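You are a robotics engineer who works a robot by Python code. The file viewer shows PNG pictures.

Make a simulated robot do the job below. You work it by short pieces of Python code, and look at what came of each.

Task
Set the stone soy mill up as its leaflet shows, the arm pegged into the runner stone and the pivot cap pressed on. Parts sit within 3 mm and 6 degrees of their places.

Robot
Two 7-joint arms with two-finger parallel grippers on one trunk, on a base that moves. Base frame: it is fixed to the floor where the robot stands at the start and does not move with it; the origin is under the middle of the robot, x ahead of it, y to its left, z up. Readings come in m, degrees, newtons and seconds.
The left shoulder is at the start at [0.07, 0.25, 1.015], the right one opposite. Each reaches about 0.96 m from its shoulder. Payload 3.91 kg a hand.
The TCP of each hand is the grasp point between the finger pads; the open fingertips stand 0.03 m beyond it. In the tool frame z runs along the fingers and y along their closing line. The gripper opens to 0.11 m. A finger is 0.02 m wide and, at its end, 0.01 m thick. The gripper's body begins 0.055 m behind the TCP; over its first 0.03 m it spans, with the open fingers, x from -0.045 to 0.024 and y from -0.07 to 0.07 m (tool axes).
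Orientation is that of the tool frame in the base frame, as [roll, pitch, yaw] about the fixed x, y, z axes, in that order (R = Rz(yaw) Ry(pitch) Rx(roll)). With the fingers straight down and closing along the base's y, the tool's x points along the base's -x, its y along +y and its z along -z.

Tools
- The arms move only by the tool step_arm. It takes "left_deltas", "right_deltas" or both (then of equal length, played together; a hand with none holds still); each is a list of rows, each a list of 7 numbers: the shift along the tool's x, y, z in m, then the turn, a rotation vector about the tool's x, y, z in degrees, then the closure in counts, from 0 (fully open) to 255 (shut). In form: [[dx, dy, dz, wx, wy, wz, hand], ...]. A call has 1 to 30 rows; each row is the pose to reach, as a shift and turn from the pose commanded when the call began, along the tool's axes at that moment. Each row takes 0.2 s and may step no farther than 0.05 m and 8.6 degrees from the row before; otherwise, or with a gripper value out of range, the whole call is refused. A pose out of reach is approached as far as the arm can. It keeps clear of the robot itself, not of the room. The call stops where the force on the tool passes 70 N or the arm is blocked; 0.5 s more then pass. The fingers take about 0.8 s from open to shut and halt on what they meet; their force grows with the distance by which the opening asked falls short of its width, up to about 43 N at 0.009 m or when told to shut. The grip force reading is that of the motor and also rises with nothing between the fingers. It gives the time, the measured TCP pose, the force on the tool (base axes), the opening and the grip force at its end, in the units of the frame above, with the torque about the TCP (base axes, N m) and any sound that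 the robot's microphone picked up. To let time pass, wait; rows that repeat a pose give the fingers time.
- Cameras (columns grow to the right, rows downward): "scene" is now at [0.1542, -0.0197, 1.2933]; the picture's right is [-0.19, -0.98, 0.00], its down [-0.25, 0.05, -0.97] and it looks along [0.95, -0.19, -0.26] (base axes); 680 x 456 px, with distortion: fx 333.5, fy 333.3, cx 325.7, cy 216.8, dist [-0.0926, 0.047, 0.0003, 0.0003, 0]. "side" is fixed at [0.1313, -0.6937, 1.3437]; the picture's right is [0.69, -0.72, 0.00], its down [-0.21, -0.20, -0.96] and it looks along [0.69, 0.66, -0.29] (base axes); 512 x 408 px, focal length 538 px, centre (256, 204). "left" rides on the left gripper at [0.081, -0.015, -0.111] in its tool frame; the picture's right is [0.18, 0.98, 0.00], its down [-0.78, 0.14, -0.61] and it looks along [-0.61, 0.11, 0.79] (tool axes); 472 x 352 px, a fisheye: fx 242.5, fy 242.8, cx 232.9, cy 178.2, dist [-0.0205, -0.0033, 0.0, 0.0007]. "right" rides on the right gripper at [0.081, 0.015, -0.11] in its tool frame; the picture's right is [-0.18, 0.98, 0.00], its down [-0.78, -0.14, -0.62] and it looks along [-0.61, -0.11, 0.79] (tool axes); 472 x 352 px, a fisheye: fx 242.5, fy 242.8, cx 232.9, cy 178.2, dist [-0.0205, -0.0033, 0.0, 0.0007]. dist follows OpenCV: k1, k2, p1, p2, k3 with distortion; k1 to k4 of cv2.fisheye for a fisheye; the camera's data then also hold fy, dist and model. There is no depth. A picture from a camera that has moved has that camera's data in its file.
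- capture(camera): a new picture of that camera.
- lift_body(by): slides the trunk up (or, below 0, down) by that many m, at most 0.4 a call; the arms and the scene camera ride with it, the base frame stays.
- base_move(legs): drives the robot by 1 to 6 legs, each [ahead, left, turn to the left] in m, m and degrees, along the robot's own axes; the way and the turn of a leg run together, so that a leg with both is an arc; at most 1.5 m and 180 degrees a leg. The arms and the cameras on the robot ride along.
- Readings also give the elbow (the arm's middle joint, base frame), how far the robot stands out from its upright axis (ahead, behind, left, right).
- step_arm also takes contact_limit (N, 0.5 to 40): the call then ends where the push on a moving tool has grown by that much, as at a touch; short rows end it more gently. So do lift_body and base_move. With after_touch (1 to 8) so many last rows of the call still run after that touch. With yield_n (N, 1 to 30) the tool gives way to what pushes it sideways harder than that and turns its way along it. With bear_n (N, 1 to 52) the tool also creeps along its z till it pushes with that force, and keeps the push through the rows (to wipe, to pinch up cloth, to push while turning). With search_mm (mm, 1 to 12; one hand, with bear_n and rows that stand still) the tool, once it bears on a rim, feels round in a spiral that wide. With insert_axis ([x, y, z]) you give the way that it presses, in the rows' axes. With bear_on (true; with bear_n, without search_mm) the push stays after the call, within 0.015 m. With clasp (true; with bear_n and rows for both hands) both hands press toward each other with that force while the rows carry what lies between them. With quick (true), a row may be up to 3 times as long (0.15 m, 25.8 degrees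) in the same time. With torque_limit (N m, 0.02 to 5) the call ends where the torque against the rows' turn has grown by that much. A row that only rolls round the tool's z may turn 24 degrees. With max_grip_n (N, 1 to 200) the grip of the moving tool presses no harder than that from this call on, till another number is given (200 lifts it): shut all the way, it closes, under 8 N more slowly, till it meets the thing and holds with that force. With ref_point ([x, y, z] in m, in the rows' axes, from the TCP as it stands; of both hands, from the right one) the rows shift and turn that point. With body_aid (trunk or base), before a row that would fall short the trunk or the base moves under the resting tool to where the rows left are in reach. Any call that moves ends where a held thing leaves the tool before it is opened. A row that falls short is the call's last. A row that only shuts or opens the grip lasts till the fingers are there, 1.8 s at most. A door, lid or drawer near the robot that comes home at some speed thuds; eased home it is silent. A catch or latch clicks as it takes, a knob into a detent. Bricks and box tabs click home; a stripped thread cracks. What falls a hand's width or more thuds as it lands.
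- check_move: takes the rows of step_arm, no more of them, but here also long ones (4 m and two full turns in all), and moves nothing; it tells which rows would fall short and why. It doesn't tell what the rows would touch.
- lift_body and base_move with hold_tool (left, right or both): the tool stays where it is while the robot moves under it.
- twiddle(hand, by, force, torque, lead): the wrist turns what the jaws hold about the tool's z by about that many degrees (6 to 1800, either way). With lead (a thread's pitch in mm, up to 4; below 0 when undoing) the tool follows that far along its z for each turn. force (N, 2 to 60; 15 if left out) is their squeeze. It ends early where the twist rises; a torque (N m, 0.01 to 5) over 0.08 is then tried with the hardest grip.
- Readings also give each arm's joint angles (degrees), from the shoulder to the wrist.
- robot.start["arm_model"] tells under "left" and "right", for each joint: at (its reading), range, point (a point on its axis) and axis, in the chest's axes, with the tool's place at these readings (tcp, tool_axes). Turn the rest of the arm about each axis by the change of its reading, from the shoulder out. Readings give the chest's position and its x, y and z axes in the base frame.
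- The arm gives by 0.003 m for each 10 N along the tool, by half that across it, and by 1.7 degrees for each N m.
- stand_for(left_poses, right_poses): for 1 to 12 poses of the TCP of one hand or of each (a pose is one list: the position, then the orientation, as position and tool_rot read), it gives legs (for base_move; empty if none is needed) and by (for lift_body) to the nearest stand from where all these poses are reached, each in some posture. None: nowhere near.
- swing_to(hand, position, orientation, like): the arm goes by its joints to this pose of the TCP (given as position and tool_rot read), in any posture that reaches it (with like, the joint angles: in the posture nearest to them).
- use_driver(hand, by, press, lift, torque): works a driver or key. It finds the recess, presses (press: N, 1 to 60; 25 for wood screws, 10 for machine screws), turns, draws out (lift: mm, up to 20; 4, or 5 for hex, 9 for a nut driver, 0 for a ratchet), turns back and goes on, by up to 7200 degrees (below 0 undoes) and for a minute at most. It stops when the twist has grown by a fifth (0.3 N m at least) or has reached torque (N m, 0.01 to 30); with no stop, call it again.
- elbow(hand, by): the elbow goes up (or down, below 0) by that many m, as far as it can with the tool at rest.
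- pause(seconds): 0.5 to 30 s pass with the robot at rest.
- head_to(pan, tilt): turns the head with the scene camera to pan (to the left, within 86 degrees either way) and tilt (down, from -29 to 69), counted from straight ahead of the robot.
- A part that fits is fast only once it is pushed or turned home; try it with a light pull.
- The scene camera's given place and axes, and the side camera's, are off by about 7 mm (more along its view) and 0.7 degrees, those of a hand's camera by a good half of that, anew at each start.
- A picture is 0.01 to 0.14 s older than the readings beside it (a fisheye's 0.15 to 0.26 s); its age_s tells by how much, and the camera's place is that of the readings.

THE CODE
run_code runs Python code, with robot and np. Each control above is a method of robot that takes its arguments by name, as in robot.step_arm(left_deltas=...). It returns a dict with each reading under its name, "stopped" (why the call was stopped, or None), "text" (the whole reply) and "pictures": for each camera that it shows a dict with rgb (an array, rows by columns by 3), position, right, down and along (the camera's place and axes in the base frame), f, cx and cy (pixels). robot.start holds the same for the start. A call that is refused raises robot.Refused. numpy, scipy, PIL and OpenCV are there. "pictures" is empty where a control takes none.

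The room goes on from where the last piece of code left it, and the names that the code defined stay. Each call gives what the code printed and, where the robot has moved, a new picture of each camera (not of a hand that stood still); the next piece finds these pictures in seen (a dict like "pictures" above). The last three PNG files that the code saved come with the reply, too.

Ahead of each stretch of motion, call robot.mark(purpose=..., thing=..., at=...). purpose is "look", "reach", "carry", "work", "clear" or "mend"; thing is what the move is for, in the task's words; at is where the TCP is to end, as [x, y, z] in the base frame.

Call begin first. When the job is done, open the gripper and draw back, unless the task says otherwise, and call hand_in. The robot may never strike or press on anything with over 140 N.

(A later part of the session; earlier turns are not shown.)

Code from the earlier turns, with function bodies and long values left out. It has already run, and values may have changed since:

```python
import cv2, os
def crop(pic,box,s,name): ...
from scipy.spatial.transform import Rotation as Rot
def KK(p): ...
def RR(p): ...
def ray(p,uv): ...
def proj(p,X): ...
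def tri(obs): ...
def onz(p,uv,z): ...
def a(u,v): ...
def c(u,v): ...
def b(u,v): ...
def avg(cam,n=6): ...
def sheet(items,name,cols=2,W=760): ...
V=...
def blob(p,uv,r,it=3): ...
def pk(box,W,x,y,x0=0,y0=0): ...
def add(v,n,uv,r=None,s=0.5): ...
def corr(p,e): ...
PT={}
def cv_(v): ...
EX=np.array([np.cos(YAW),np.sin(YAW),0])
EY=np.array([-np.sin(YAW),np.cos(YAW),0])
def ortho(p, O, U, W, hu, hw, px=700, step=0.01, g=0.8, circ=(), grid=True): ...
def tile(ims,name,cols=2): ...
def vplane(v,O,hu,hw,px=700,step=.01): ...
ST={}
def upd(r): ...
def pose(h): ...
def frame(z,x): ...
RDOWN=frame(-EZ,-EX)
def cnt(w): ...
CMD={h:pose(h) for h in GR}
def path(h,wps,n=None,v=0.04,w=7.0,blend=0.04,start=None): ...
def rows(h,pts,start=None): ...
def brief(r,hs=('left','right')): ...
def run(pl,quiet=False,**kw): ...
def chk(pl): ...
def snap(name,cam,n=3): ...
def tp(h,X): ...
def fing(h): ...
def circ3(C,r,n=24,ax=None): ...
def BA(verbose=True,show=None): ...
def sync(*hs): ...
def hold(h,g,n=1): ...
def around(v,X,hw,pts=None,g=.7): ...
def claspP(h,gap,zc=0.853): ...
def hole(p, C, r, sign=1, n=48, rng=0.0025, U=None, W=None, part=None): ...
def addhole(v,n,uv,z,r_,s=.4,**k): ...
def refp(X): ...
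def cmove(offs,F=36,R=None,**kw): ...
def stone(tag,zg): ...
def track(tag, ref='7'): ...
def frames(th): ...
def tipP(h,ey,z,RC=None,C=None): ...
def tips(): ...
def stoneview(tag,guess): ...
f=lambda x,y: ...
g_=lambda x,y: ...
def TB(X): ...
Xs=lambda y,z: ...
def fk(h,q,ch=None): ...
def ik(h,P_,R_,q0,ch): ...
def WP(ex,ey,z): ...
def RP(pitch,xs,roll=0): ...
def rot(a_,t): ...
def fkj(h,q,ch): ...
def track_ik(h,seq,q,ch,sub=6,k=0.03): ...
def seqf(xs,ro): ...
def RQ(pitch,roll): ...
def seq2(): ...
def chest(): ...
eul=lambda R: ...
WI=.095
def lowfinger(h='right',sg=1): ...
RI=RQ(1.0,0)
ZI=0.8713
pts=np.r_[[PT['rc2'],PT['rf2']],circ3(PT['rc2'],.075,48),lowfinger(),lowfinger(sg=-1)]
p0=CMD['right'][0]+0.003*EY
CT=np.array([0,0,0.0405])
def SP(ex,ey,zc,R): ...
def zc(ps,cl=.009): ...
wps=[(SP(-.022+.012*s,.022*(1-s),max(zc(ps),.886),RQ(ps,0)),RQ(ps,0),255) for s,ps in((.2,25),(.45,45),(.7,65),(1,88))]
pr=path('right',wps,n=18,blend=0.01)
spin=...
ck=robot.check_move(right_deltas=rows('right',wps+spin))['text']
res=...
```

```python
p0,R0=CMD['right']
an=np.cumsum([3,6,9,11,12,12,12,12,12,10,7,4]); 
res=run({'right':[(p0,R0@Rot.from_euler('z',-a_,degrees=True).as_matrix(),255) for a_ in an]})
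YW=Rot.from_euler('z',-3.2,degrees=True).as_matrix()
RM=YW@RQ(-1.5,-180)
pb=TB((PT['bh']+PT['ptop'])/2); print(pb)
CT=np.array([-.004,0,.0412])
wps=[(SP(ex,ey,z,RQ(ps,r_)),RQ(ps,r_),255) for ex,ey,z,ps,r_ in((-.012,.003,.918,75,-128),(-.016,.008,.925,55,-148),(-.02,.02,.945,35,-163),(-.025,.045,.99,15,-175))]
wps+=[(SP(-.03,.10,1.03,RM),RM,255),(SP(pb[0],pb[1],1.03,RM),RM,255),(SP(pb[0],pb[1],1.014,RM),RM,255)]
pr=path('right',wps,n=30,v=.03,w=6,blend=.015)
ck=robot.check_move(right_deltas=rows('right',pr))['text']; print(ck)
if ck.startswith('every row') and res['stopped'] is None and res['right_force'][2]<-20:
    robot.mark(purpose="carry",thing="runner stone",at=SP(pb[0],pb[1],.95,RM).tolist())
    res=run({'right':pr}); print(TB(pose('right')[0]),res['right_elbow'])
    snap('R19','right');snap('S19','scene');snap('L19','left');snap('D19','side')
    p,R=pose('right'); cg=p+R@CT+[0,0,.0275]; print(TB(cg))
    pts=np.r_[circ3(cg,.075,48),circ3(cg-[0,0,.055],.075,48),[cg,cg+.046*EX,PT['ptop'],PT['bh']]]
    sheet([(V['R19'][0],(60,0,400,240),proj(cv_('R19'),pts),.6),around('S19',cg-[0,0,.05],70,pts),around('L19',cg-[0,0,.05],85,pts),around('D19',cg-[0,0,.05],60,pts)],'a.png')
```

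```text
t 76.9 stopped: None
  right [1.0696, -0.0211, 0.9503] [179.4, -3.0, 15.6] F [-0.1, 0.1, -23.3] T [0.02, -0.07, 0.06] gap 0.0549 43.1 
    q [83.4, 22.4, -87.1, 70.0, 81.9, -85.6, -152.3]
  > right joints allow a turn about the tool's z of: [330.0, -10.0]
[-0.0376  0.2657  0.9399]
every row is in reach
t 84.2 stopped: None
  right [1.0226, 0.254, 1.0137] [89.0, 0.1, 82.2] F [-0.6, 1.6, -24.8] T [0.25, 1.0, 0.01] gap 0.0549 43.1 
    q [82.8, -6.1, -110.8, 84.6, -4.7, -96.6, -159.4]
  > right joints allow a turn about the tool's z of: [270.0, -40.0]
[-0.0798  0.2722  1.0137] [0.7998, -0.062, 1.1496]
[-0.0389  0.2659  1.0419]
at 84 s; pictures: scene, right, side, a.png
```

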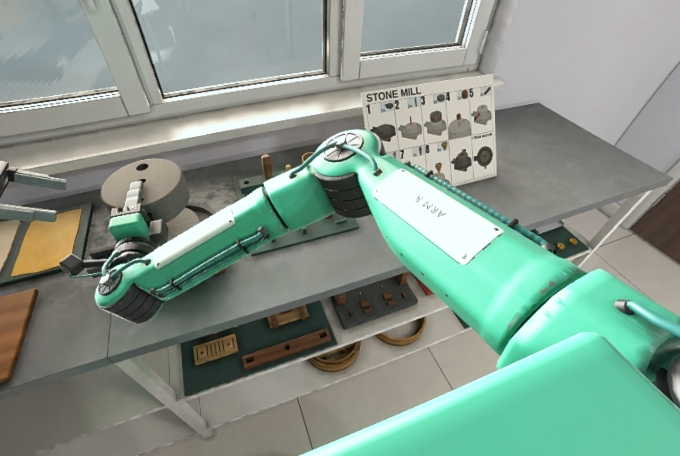

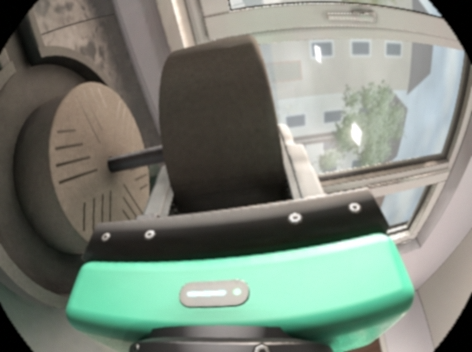

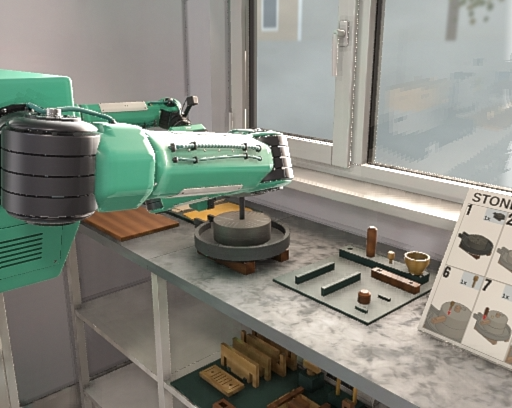

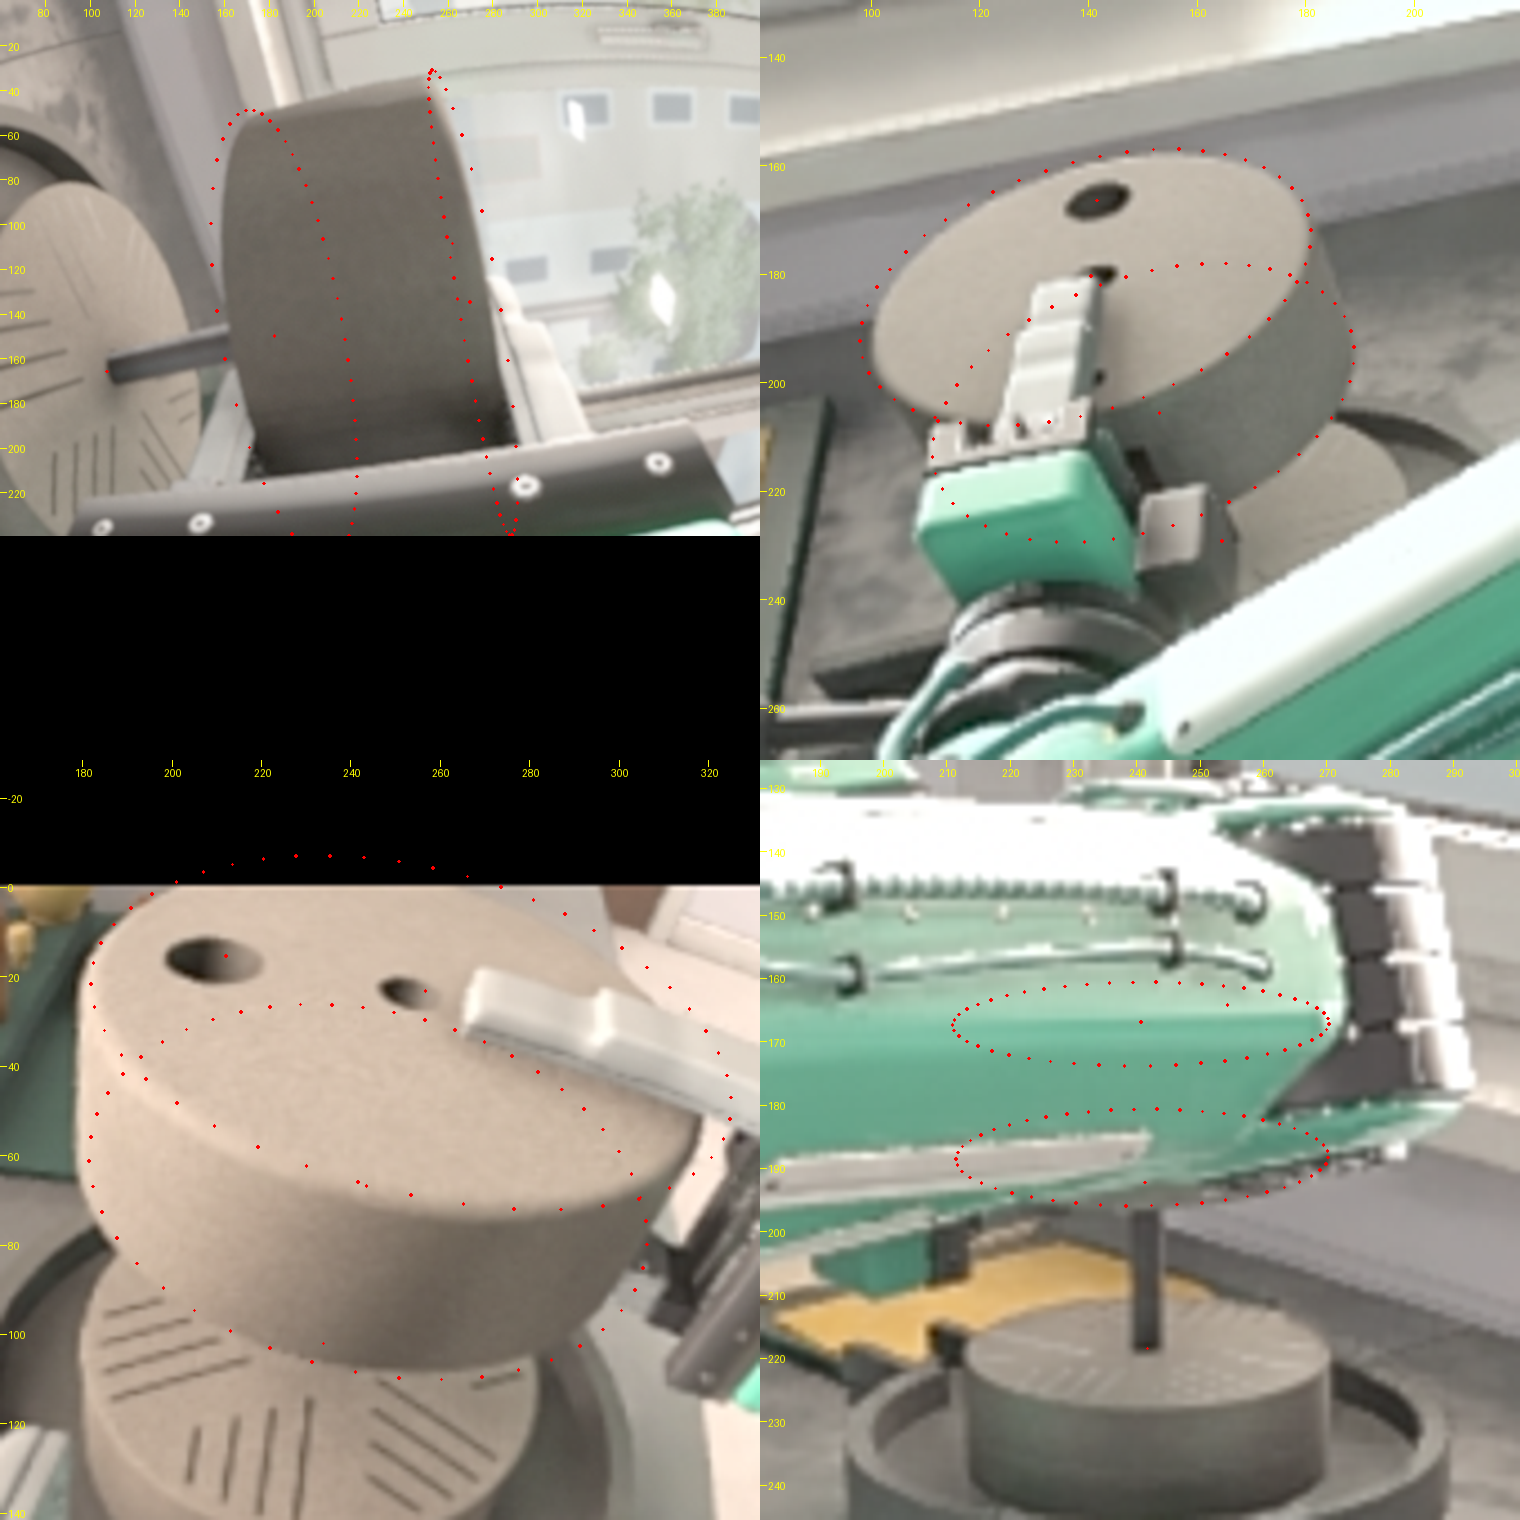

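```python
bh=PT['bh']
def rect(v,O,h=.07,px=560):
    s=2*h/px; uu,ww=np.meshgrid((np.arange(px)+.5)*s-h,h-(np.arange(px)+.5)*s)
    uv=proj(cv_(v),(O-uu[...,None]*EY+ww[...,None]*EX).reshape(-1,3)).reshape(px,px,2).astype(np.float32)
    g=cv2.remap(V[v][0]['rgb'].astype(np.float32).mean(2),uv[...,0],uv[...,1],cv2.INTER_CUBIC)
    return g/ (cv2.GaussianBlur(g,(0,0),10)+1)-1
ref=rect('R5',bh)
def shift(v,box):
    a_=rect(v,bh); x0,y0,x1,y1=box; t=cv2.GaussianBlur(a_,(0,0),2)[y0:y1,x0:x1]
    m=cv2.matchTemplate(cv2.GaussianBlur(ref,(0,0),2)[y0-20:y1+20,x0-20:x1+20],t,cv2.TM_CCOEFF_NORMED); _,mx,_,l=cv2.minMaxLoc(m)
    return 'view appears shifted by EX %.1f EY %.1f mm (%.2f)'%((l[1]-20)*.25,(l[0]-20)*.25,mx)
for v in ['R4','R12','L12','L13','L14','L19','LA','R19']:
    print(v,shift(v,(40,140,190,420)))
f=lambda x,y:pk((168,-28,338,142),760,x,y,0,760)
box=around('L19',cg-[0,0,.05],85)[1]; f=lambda x,y:pk(box,760,x,y,0,760)
boxs=around('S19',cg-[0,0,.05],70)[1]; g_=lambda x,y:pk(boxs,760,x,y,760,0)
zt=pose('right')[0][2]+0.0275+0.0007
for n,uv,r_ in(('rc',f(410,993),.0075),('rf',f(214,961),.0115)):
    C,r2,e,k=hole(cv_('L19'),onz(cv_('L19'),uv,zt),r_,rng=.002); print(n,'L',TB(C),r2,e)
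    if n=='rc': Lrc=proj(cv_('L19'),C)[0]
    else: Lrf=proj(cv_('L19'),C)[0]
C,r2,e,k=hole(cv_('S19'),onz(cv_('S19'),g_(1097,201),zt),.0115,rng=.003); print('rf S',TB(C),r2,e); Srf=proj(cv_('S19'),C)[0]
X,e=tri([(cv_('L19'),Lrf),(cv_('S19'),Srf)]); print('rf tri',TB(X),e,zt)
print('rc at that z',TB(onz(cv_('L19'),Lrc,X[2]-.0007)),'rp S',TB(onz(cv_('S19'),g_(1098,378),X[2]-.002)))
print('pin',TB(PT['ptop']),TB(PT['bh']))
for n in('ptop',): print([ (v,proj(cv_(v),PT[n])[0].round(1)) for v in('L14','R12','L12')])
tile([ortho(cv_(v),PT['ptop'],-EY,EX,.02,.02,380,step=.005) for v in ['R12','L12','R13','L13']],'a.png',4)
tile([ortho(cv_(v),np.r_[PT['ptop'][:2],X[2]],-EY,EX,.09,.09,700,step=.01,circ=[(0,0,.075)]) for v in ['L19','S19']],'b.png',2)
```

```text
R4 view appears shifted by EX -1.0 EY -1.8 mm (0.98)
R12 view appears shifted by EX 0.2 EY 3.2 mm (0.97)
L12 view appears shifted by EX 1.8 EY -3.8 mm (0.95)
L13 view appears shifted by EX 1.2 EY -3.2 mm (0.95)
L14 view appears shifted by EX 1.5 EY -1.5 mm (0.96)
L19 view appears shifted by EX 1.8 EY -2.0 mm (0.96)
LA view appears shifted by EX -0.8 EY -1.5 mm (0.98)
R19 view appears shifted by EX 5.0 EY -3.5 mm (0.68)
rc L [-0.0354  0.2688  1.0419] 0.007064183105494144 0.0002329922199565825
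rf L [0.0092 0.2685 1.0419] 0.011126134119651727 0.00023137994605999503
rf S [0.0062 0.2654 1.0419] 0.011388811502240167 0.0002841101655544831
rf tri [0.0094 0.2661 1.0402] [0.0003, 0.0003] 1.0419
rc at that z [-0.0358  0.2647  1.0395] rp S [-0.0914  0.2628  1.0382]
pin [-0.0378  0.2656  0.9753] [-0.0374  0.2657  0.9044]
[('L14', array([242.1,  66.8])), ('R12', array([224.2,  96.4])), ('L12', array([250.5,  89.5]))]
at 84 s; pictures: a.png, b.png
```

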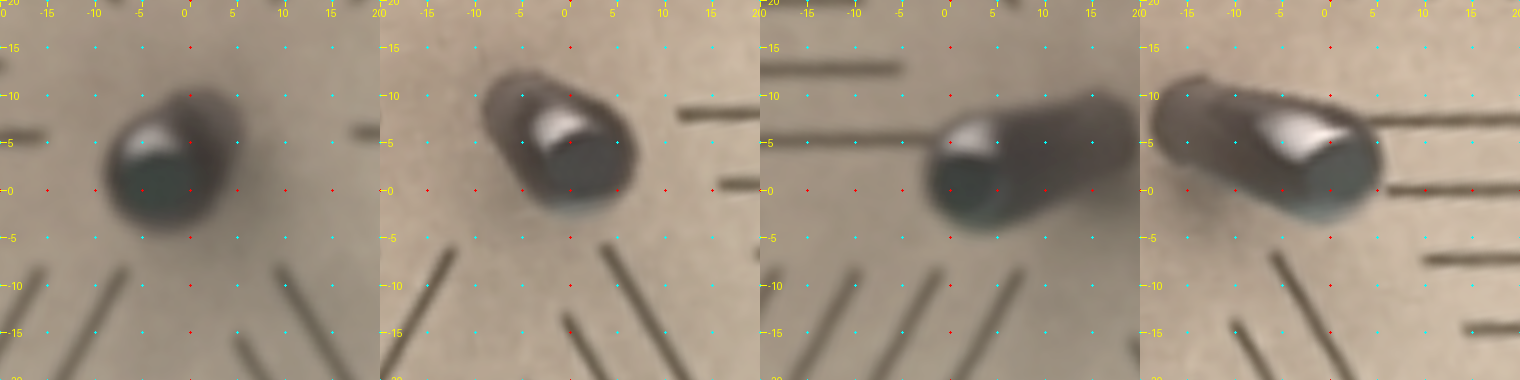

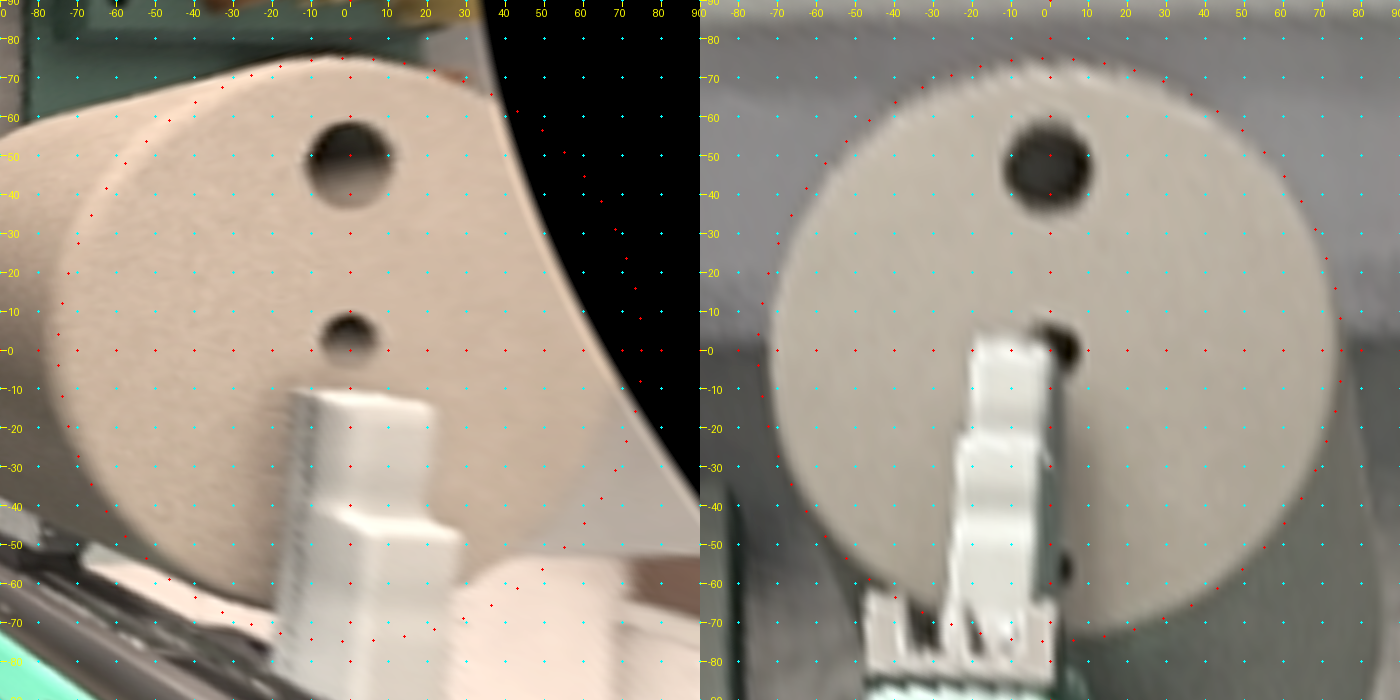

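```python
pm,Rm=pose('right'); pc,Rc=CMD['right']
dR=Rot.from_rotvec(EY*np.radians(0.9)).as_matrix()
piv=pm+Rm@CT+[0,0,.0275]
p1=pc+(dR@(pm-piv)+piv-pm)-0.0004*EY; R1=dR@Rc
drop=pm[2]+(p1-pc)[2]-0.9485; print(drop)
pr=[(p1-[0,0,z],R1,255) for z in np.r_[0.003,np.arange(0.007,drop-.002,0.005),drop]]
res=run({'right':pr},contact_limit=10); print(TB(pose('right')[0]))
```

```text
0.06584618158621403
t 87.4 stopped: None
  right [1.0224, 0.2549, 0.9481] [89.5, 0.2, 82.2] F [0.5, 0.1, -21.4] T [0.27, 1.05, 0.03] gap 0.0549 42.9 
    q [77.1, -7.7, -114.6, 79.1, -7.9, -94.8, -155.4]
  > right joints allow a turn about the tool's z of: [290.0, -40.0]
[-0.0801  0.273   0.9481]
at 87 s; pictures: scene, right, side
```

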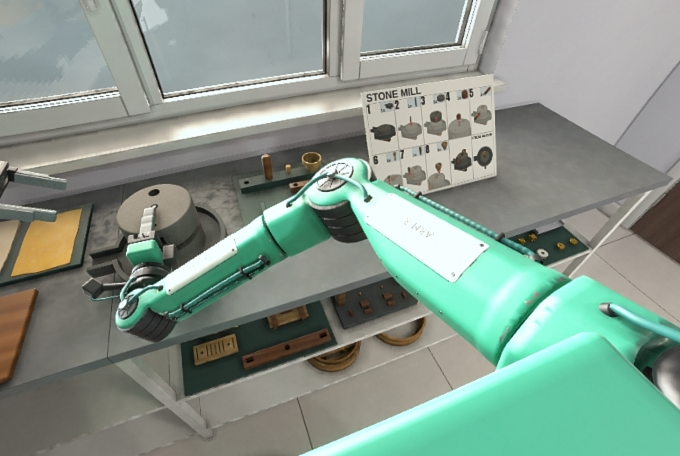

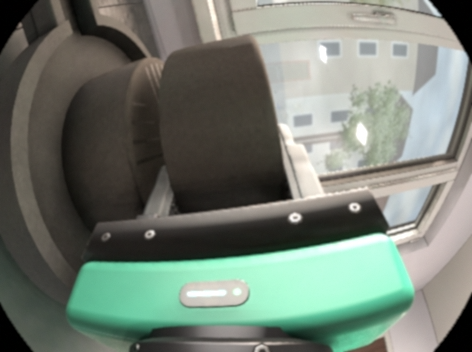

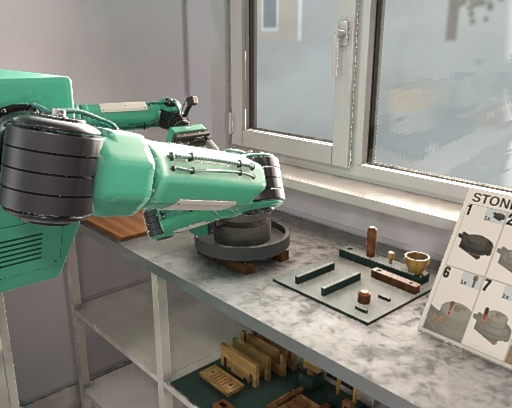

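```python
pc,Rc=CMD['right']; ZT=Rc[:,2].copy(); ZT[2]=0; ZT/=np.linalg.norm(ZT)
robot.mark(purpose="clear",thing="runner stone",at=(pose('right')[0]-0.075*ZT).tolist())
pr=[(pc+[0,0,.002],Rc,cnt(.056)),(pc+[0,0,.005],Rc,cnt(.062)),(pc+[0,0,.0072],Rc,cnt(.066))]+[(pc+[0,0,.0072]-d*ZT,Rc,cnt(.066)) for d in(.002,.006,.011,.017,.023,.029,.034,.037)]
res=run({'right':pr}); print(TB(pose('right')[0]))
snap('R20','right');snap('S20','scene');snap('L20','left');snap('D20','side')
cg=np.r_[PT['bh'][:2],0.9044+.055+.016]
pts=np.r_[circ3(cg,.075,48),circ3(PT['bh'],.075,48),[cg,cg+.046*EX,cg-.055*EX]]
sheet([(V['R20'][0],(60,0,400,240),proj(cv_('R20'),pts),.6),around('S20',cg-[0,0,.03],60,pts),around('L20',cg-[0,0,.03],75,pts),around('D20',cg-[0,0,.05],50,pts)],'a.png')
```

```text
t 90.0 stopped: None
  right [0.9884, 0.2583, 0.9537] [90.1, -0.2, 82.3] F [6.4, -0.8, -15.2] T [0.19, 0.21, 0.08] gap 0.0682 7.2 
    q [77.2, -7.5, -114.3, 84.7, -7.6, -99.8, -156.3]
  > right joints allow a turn about the tool's z of: [280.0, -40.0]
[-0.1142  0.2736  0.9537]
at 90 s; pictures: scene, right, side, a.png
```

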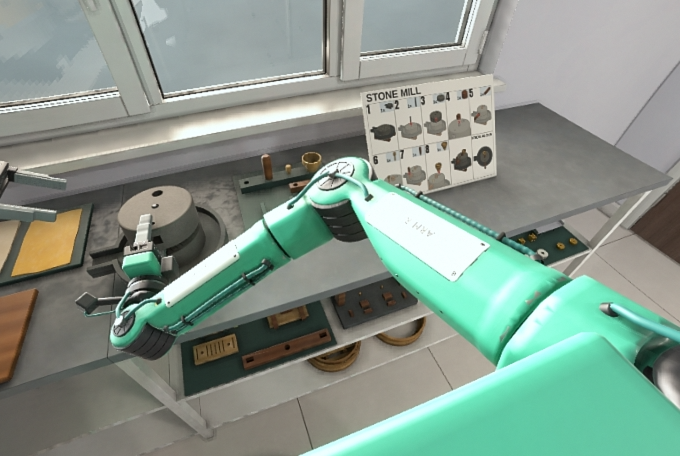

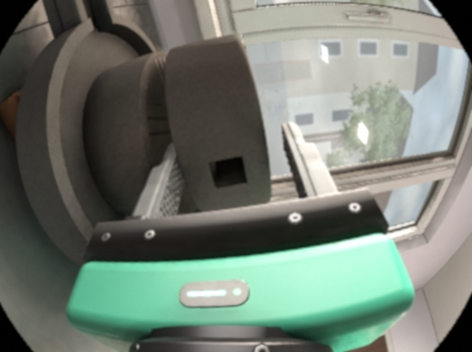

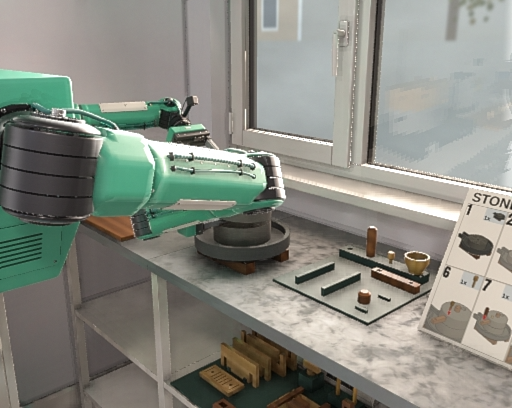

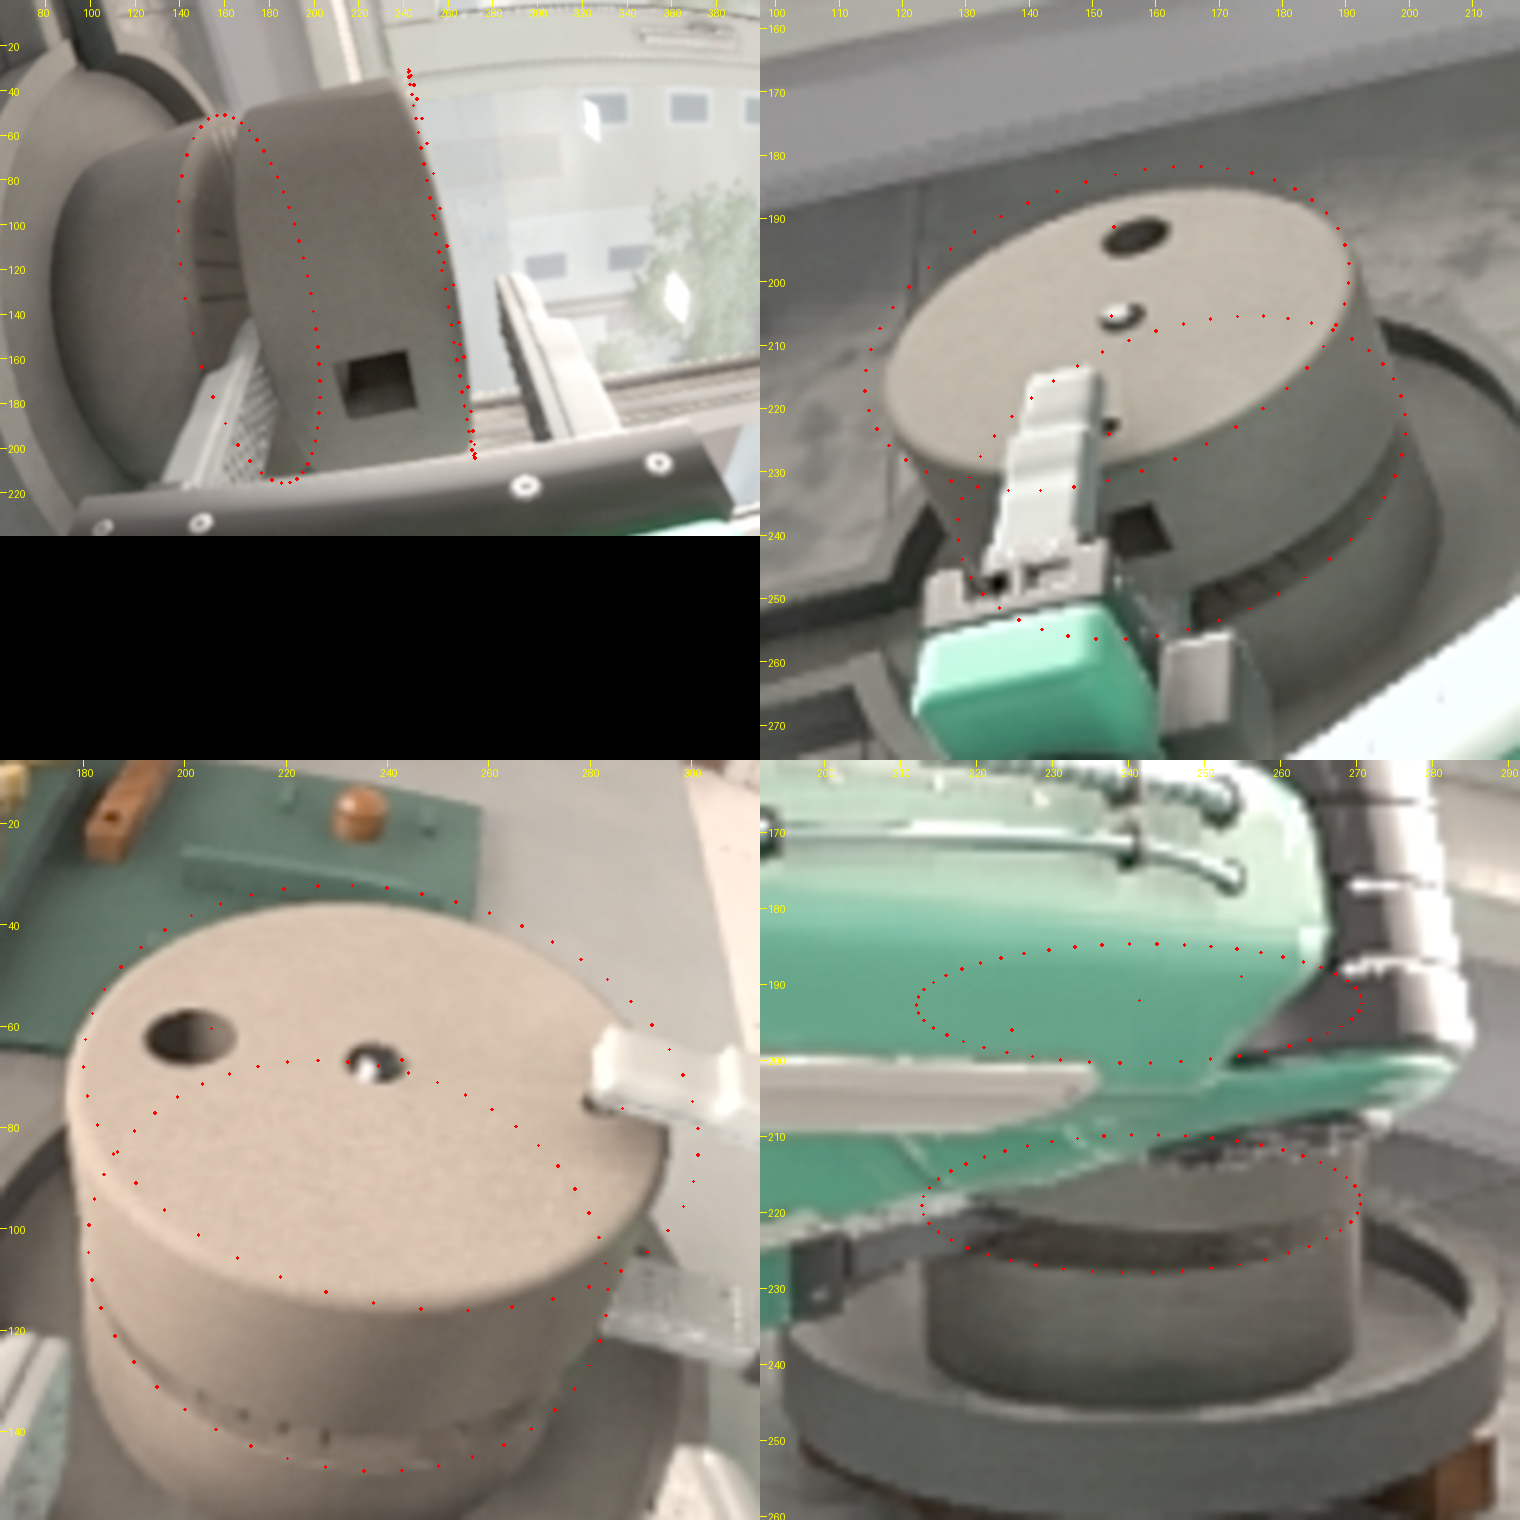

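```python
pc,Rc=CMD['right']
pr=[(pc-d*ZT-[0,0,z],Rc,cnt(.066)) for d,z in((.003,0),(.007,.001),(.011,.003),(.016,.0045),(.021,.0048),(.026,.0048),(.030,.0048),(.034,.0048),(.039,.004),(.045,.002),(.05,0))]
res=run({'right':pr}); print(TB(pose('right')[0]))
snap('R21','right');snap('S21','scene');snap('L21','left');snap('D21','side')
cg=np.r_[PT['bh'][:2],0.9044+.055]
pts=np.r_[circ3(cg,.075,48),circ3(PT['bh'],.075,48),[cg,cg+.046*EX,cg-.055*EX,PT['ptop']]]
sheet([(V['R21'][0],(60,0,400,240),proj(cv_('R21'),pts),.6),around('S21',cg-[0,0,.03],60,pts),around('L21',cg-[0,0,.03],75,pts),around('D21',cg-[0,0,.05],50,pts)],'a.png')
```

```text
t 93.2 stopped: None
  right [0.9369, 0.2671, 0.9546] [89.7, 0.1, 82.2] F [0.6, -0.6, 0.1] T [-0.01, -0.04, -0.02] gap 0.0662 0.0 
    q [76.1, -8.9, -115.1, 90.2, -8.3, -107.2, -156.8]
  > right joints allow a turn about the tool's z of: [280.0, -40.0]
[-0.1663  0.2782  0.9546]
at 93 s; pictures: scene, right, side, a.png
```

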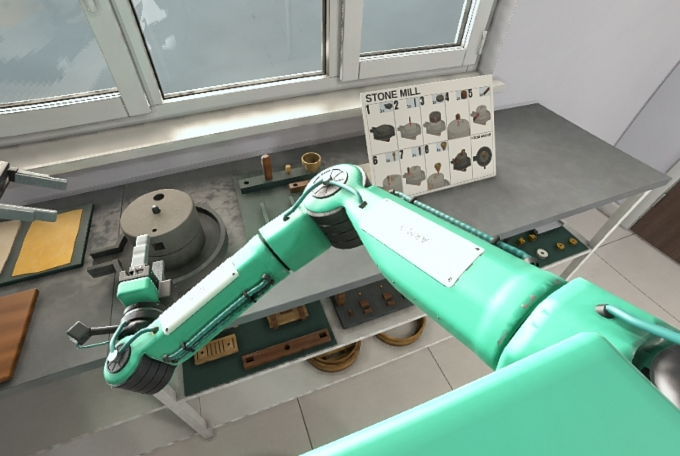

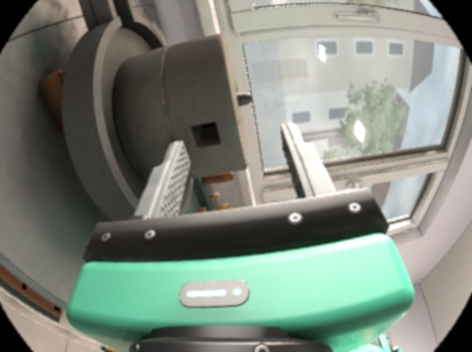

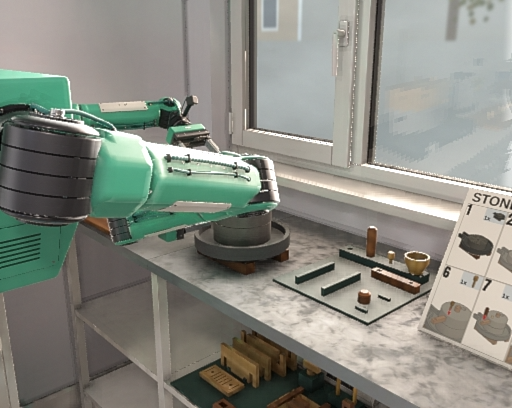

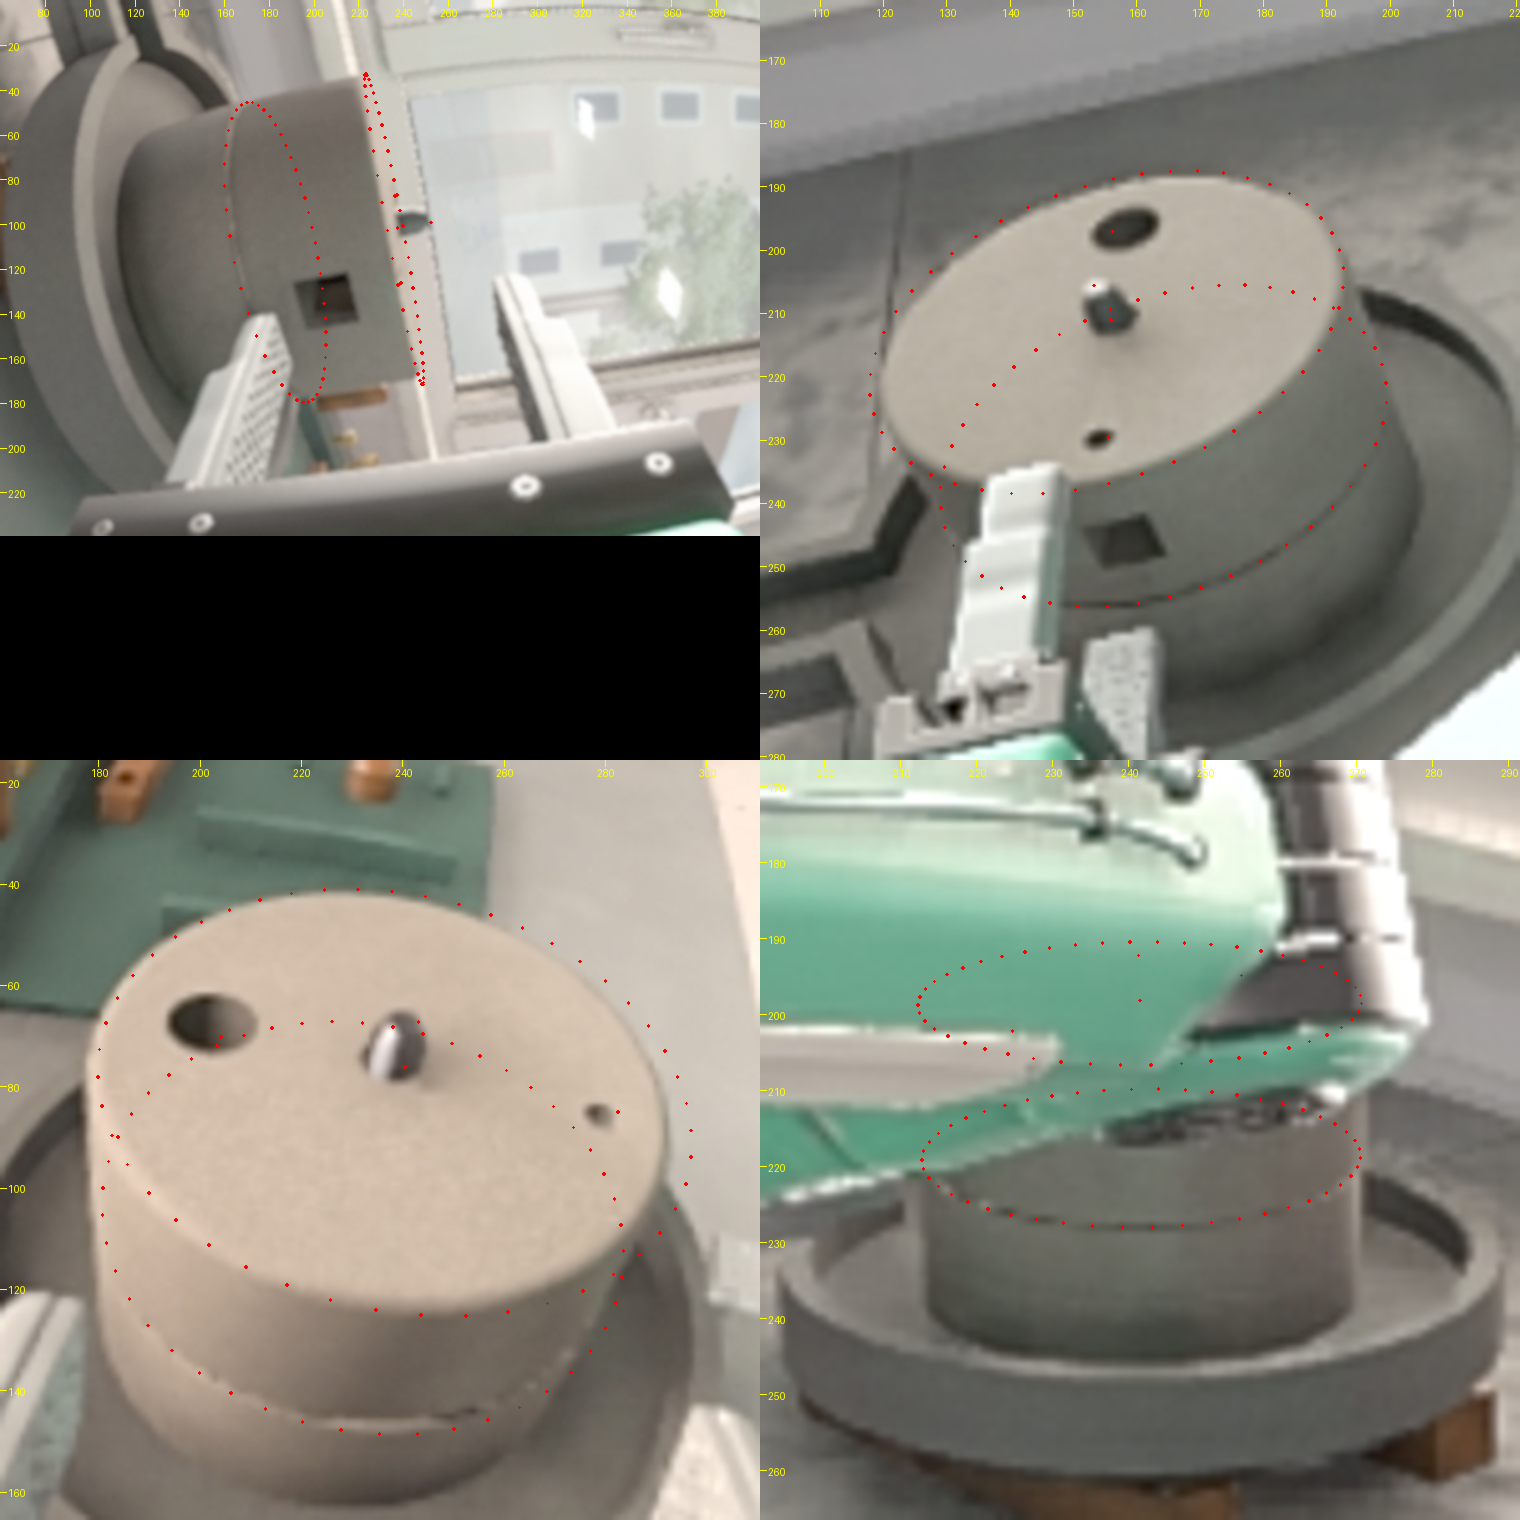

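```python
cap=PT['cap']; print(TB(cap))
PRE=np.r_[cap[:2],0.915]-0.142*EX
q0=np.array(ST['right_joint angles'])
q1,e=ik('right',PRE,RDOWN,np.array([80,40,-90,100,90,-80,60.]),chest()); print(q1,e)
for s in np.linspace(0,1,11):
    p,R,pts,_=fkj('right',q0+(q1-q0)*s,chest()); print(round(s,2),TB(p),R[:,2].round(2),'cam',TB(p+R@[.081,.015,-.11]),'wrist',TB(pts[5]),TB(pts[3]))
```

```text
[-0.017  -0.1177  0.8308]
[ 81.4672  47.9995 -93.3924 102.4394  81.8331 -81.4583  55.6224] 0.0002893188809219722
0.0 [-0.1697  0.2801  0.9584] [ 0.99 -0.12  0.01] cam [-0.2767  0.3651  0.9722] wrist [-0.3594  0.2897  0.956 ] [-0.2874 -0.0437  1.1007]
0.1 [-0.1381  0.229   0.9367] [ 0.96 -0.22 -0.14] cam [-0.2297  0.3141  0.9937] wrist [-0.3237  0.2582  0.9649] [-0.2803 -0.0827  1.1036]
0.2 [-0.1159  0.1768  0.9175] [ 0.9  -0.31 -0.3 ] cam [-0.1863  0.2493  1.0107] wrist [-0.2907  0.2238  0.9753] [-0.2769 -0.1221  1.1074]
0.3 [-0.1027  0.1255  0.9014] [ 0.81 -0.39 -0.44] cam [-0.1531  0.174   1.0197] wrist [-0.2607  0.1869  0.9872] [-0.2774 -0.1615  1.1122]
0.4 [-0.0975  0.0768  0.8891] [ 0.69 -0.43 -0.58] cam [-0.1358  0.0951  1.0198] wrist [-0.2341  0.1476  1.0006] [-0.2817 -0.2007  1.1177]
0.5 [-0.0992  0.0321  0.881 ] [ 0.56 -0.45 -0.7 ] cam [-0.1369  0.0211  1.0127] wrist [-0.2113  0.1063  1.0153] [-0.2899 -0.2391  1.1238]
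0.6 [-0.1062 -0.0079  0.8776] [ 0.42 -0.42 -0.8 ] cam [-0.1543 -0.0392  1.0024] wrist [-0.1924  0.0633  1.0312] [-0.3018 -0.2765  1.1305]
0.7 [-0.117  -0.0426  0.8791] [ 0.29 -0.36 -0.89] cam [-0.1819 -0.0803  0.9942] wrist [-0.1778  0.019   1.0483] [-0.3174 -0.3124  1.1375]
0.8 [-0.1302 -0.0721  0.8858] [ 0.17 -0.27 -0.95] cam [-0.2108 -0.101   0.9933] wrist [-0.1677 -0.0263  1.0664] [-0.3366 -0.3466  1.1449]
0.9 [-0.1445 -0.0969  0.8978] [ 0.07 -0.14 -0.99] cam [-0.2322 -0.1056  1.0032] wrist [-0.1622 -0.0719  1.0853] [-0.3591 -0.3786  1.1523]
1.0 [-0.159  -0.1177  0.915 ] [-0.  0. -1.] cam [-0.24   -0.1027  1.025 ] wrist [-0.1614 -0.1176  1.105 ] [-0.3848 -0.4081  1.1598]
at 93 s; pictures: none, as the robot has not moved
```

```python
sync('right')
robot.mark(purpose="reach",thing="pivot cap",at=[float(cap[0]),float(cap[1]),0.841])
wps=[(WP(-.166+.007*s,.278+(-.1177-.278)*s,.955+.025*np.sin(np.pi*s)-.01*s),RQ(90*s,-180+200*s),cnt(.066-.02*s)) for s in np.linspace(0,1,9)[1:]]
pr=path('right',wps,n=30,blend=.01)
print(max(np.degrees(Rot.from_matrix(a_[1].T@b_[1]).magnitude()) for a_,b_ in zip(pr,pr[1:])))
ck=robot.check_move(right_deltas=rows('right',pr))['text']; print(ck)
if ck.startswith('every row'):
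    res=run({'right':pr})
    res=upd(robot.base_move(legs=[[0.14,0,0]],hold_tool='left')); brief(res); print(res['robot x, y, heading']); sync('left','right'); print(TB(pose('right')[0]))
```

```text
7.8503601354156505
right hand would fall short: row 27, 28, 29, 30 (row 27: joint 3, 7 at its end (1 is at the shoulder); short by 0.005 m and 116.0 degrees; another posture of the arm reaches the last pose; with body_aid the robot looks for a place from which the rows are in reach)
at 93 s; pictures: scene, side
```

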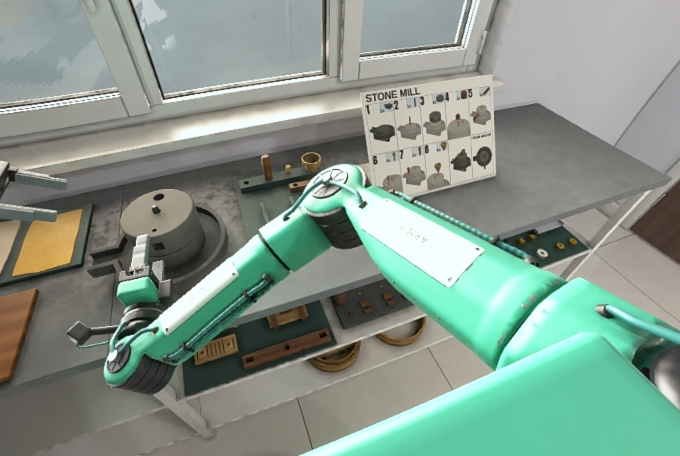

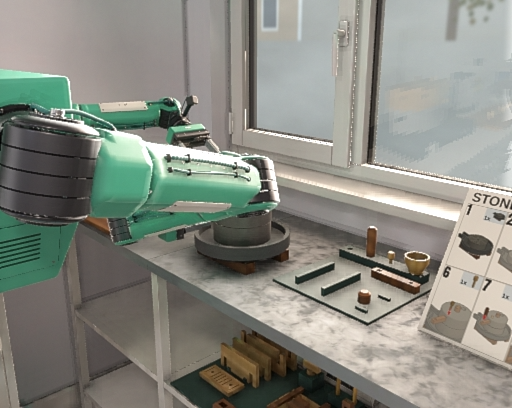

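```python
def rows(h,pts,start=None):
    p0,R0=start or CMD[h]; out=[]; prev=np.zeros(3)
    for p,R,g in pts:
        rv=np.degrees(Rot.from_matrix(R0.T@R).as_rotvec()); n=np.linalg.norm(rv)
        if n>90:
            alt=rv*(1-360/n)
            if np.linalg.norm(alt-prev)<np.linalg.norm(rv-prev): rv=alt
        prev=rv; out.append(list(map(float,np.r_[R0.T@(p-p0),rv,g])))
    return out
rw=np.array(rows('right',pr)); print(np.linalg.norm(np.diff(rw[:,3:6],axis=0),axis=1).max())
ck=robot.check_move(right_deltas=rw.tolist())['text']; print(ck)
if ck.startswith('every row'):
    res=run({'right':pr})
    res=upd(robot.base_move(legs=[[0.14,0,0]],hold_tool='left')); brief(res); print(res['robot x, y, heading']); sync('left','right'); print(TB(pose('right')[0]))
```

```text
10.7149785366121
every row is in reach
t 99.9 stopped: None
  right [0.9118, -0.1278, 0.9458] [-179.7, 0.0, -114.5] F [0.4, 0.4, 0.2] T [-0.03, 0.02, 0.0] gap 0.0461 0.2 
    q [55.8, 41.7, -52.8, 103.8, 67.4, -107.0, -19.6]
  > right joints allow a turn about the tool's z of: [190.0, -150.0]
t 103.2 stopped: None
  left [1.0789, 0.4152, 1.0495] [-179.7, -59.9, -94.7] F [0.1, -0.2, -0.4] T [-0.04, 0.01, 0.0] gap 0.0802 0.0 
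    q [74.1, 70.1, -77.4, 96.7, -37.8, 66.7, -78.1]
  right [1.0512, -0.1375, 0.9449] [-179.7, 0.0, -114.4] F [0.5, 0.5, -0.3] T [0.02, 0.0, 0.0] gap 0.0461 0.1 
    q [56.2, 41.8, -53.4, 103.7, 67.7, -106.6, -19.5]
[0.4933, 0.145, -4.5]
[-0.0192 -0.1157  0.9449]
at 103 s; pictures: scene, right, side
```

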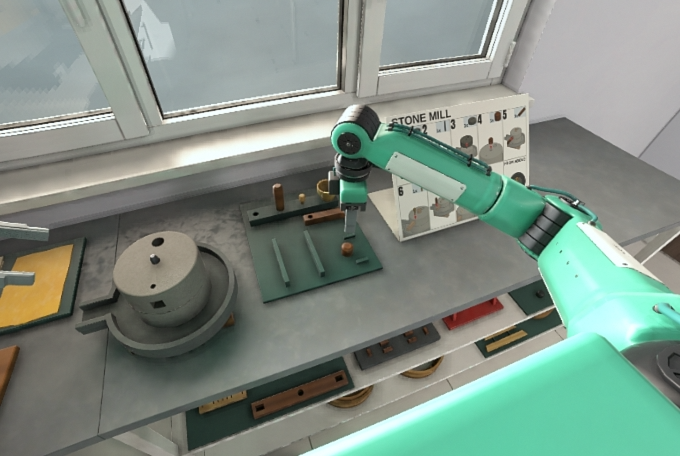

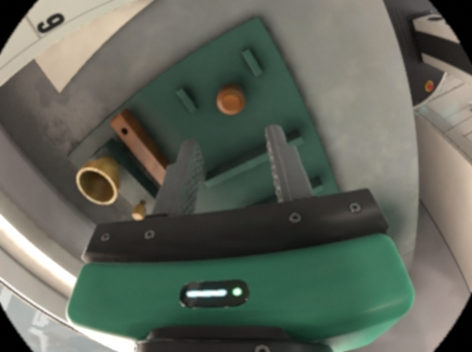

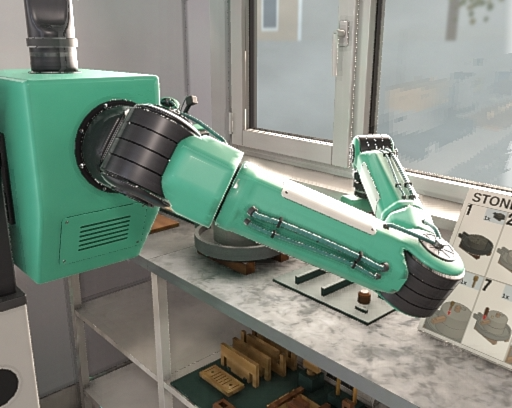

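```python
print(ST['right_elbow'],ST['chest position'],ST['trunk travel left (down, up)'])
snap('R22','right');snap('S22','scene');snap('L22','left');snap('D22','side')
for n,r_ in [('as',2.5),('ab',3.2),('rack',4.5)]: add('S22',n,proj(cv_('S22'),PT[n])[0],r_)
cg=np.r_[PT['bh'][:2],0.9044+.055]
PT['f3']=cg+.046*EX-.002*EY; PT['p3']=cg-.055*EX+.003*EY
pts=np.r_[np.array([PT[n] for n in('cap','as','ab','fun','peg','t1','ptop','f3','p3')]),circ3(PT['cap'],.012,24),circ3(PT['cap']-[0,0,.024],.012,24)]
sheet([around('R22',cap,35,pts),around('S22',cap,25,pts),around('S22',cg,55,pts),around('L22',cg,65,pts)],'a.png')
o=track_ik('right',[(np.r_[cap[:2],.841],RDOWN)],ST['right_joint angles'],chest(),k=0); print(o[0][0],o[0][2])
```

```text
[0.7866, -0.38, 1.0381] [0.4966, 0.1484, 1.1992] [-0.634, 0.306]
[  42.404    37.3491  -48.0549   97.9199   54.4365 -100.9915   43.1778] [ 0.7554 -0.3541  0.9682]
at 103 s; pictures: a.png
```

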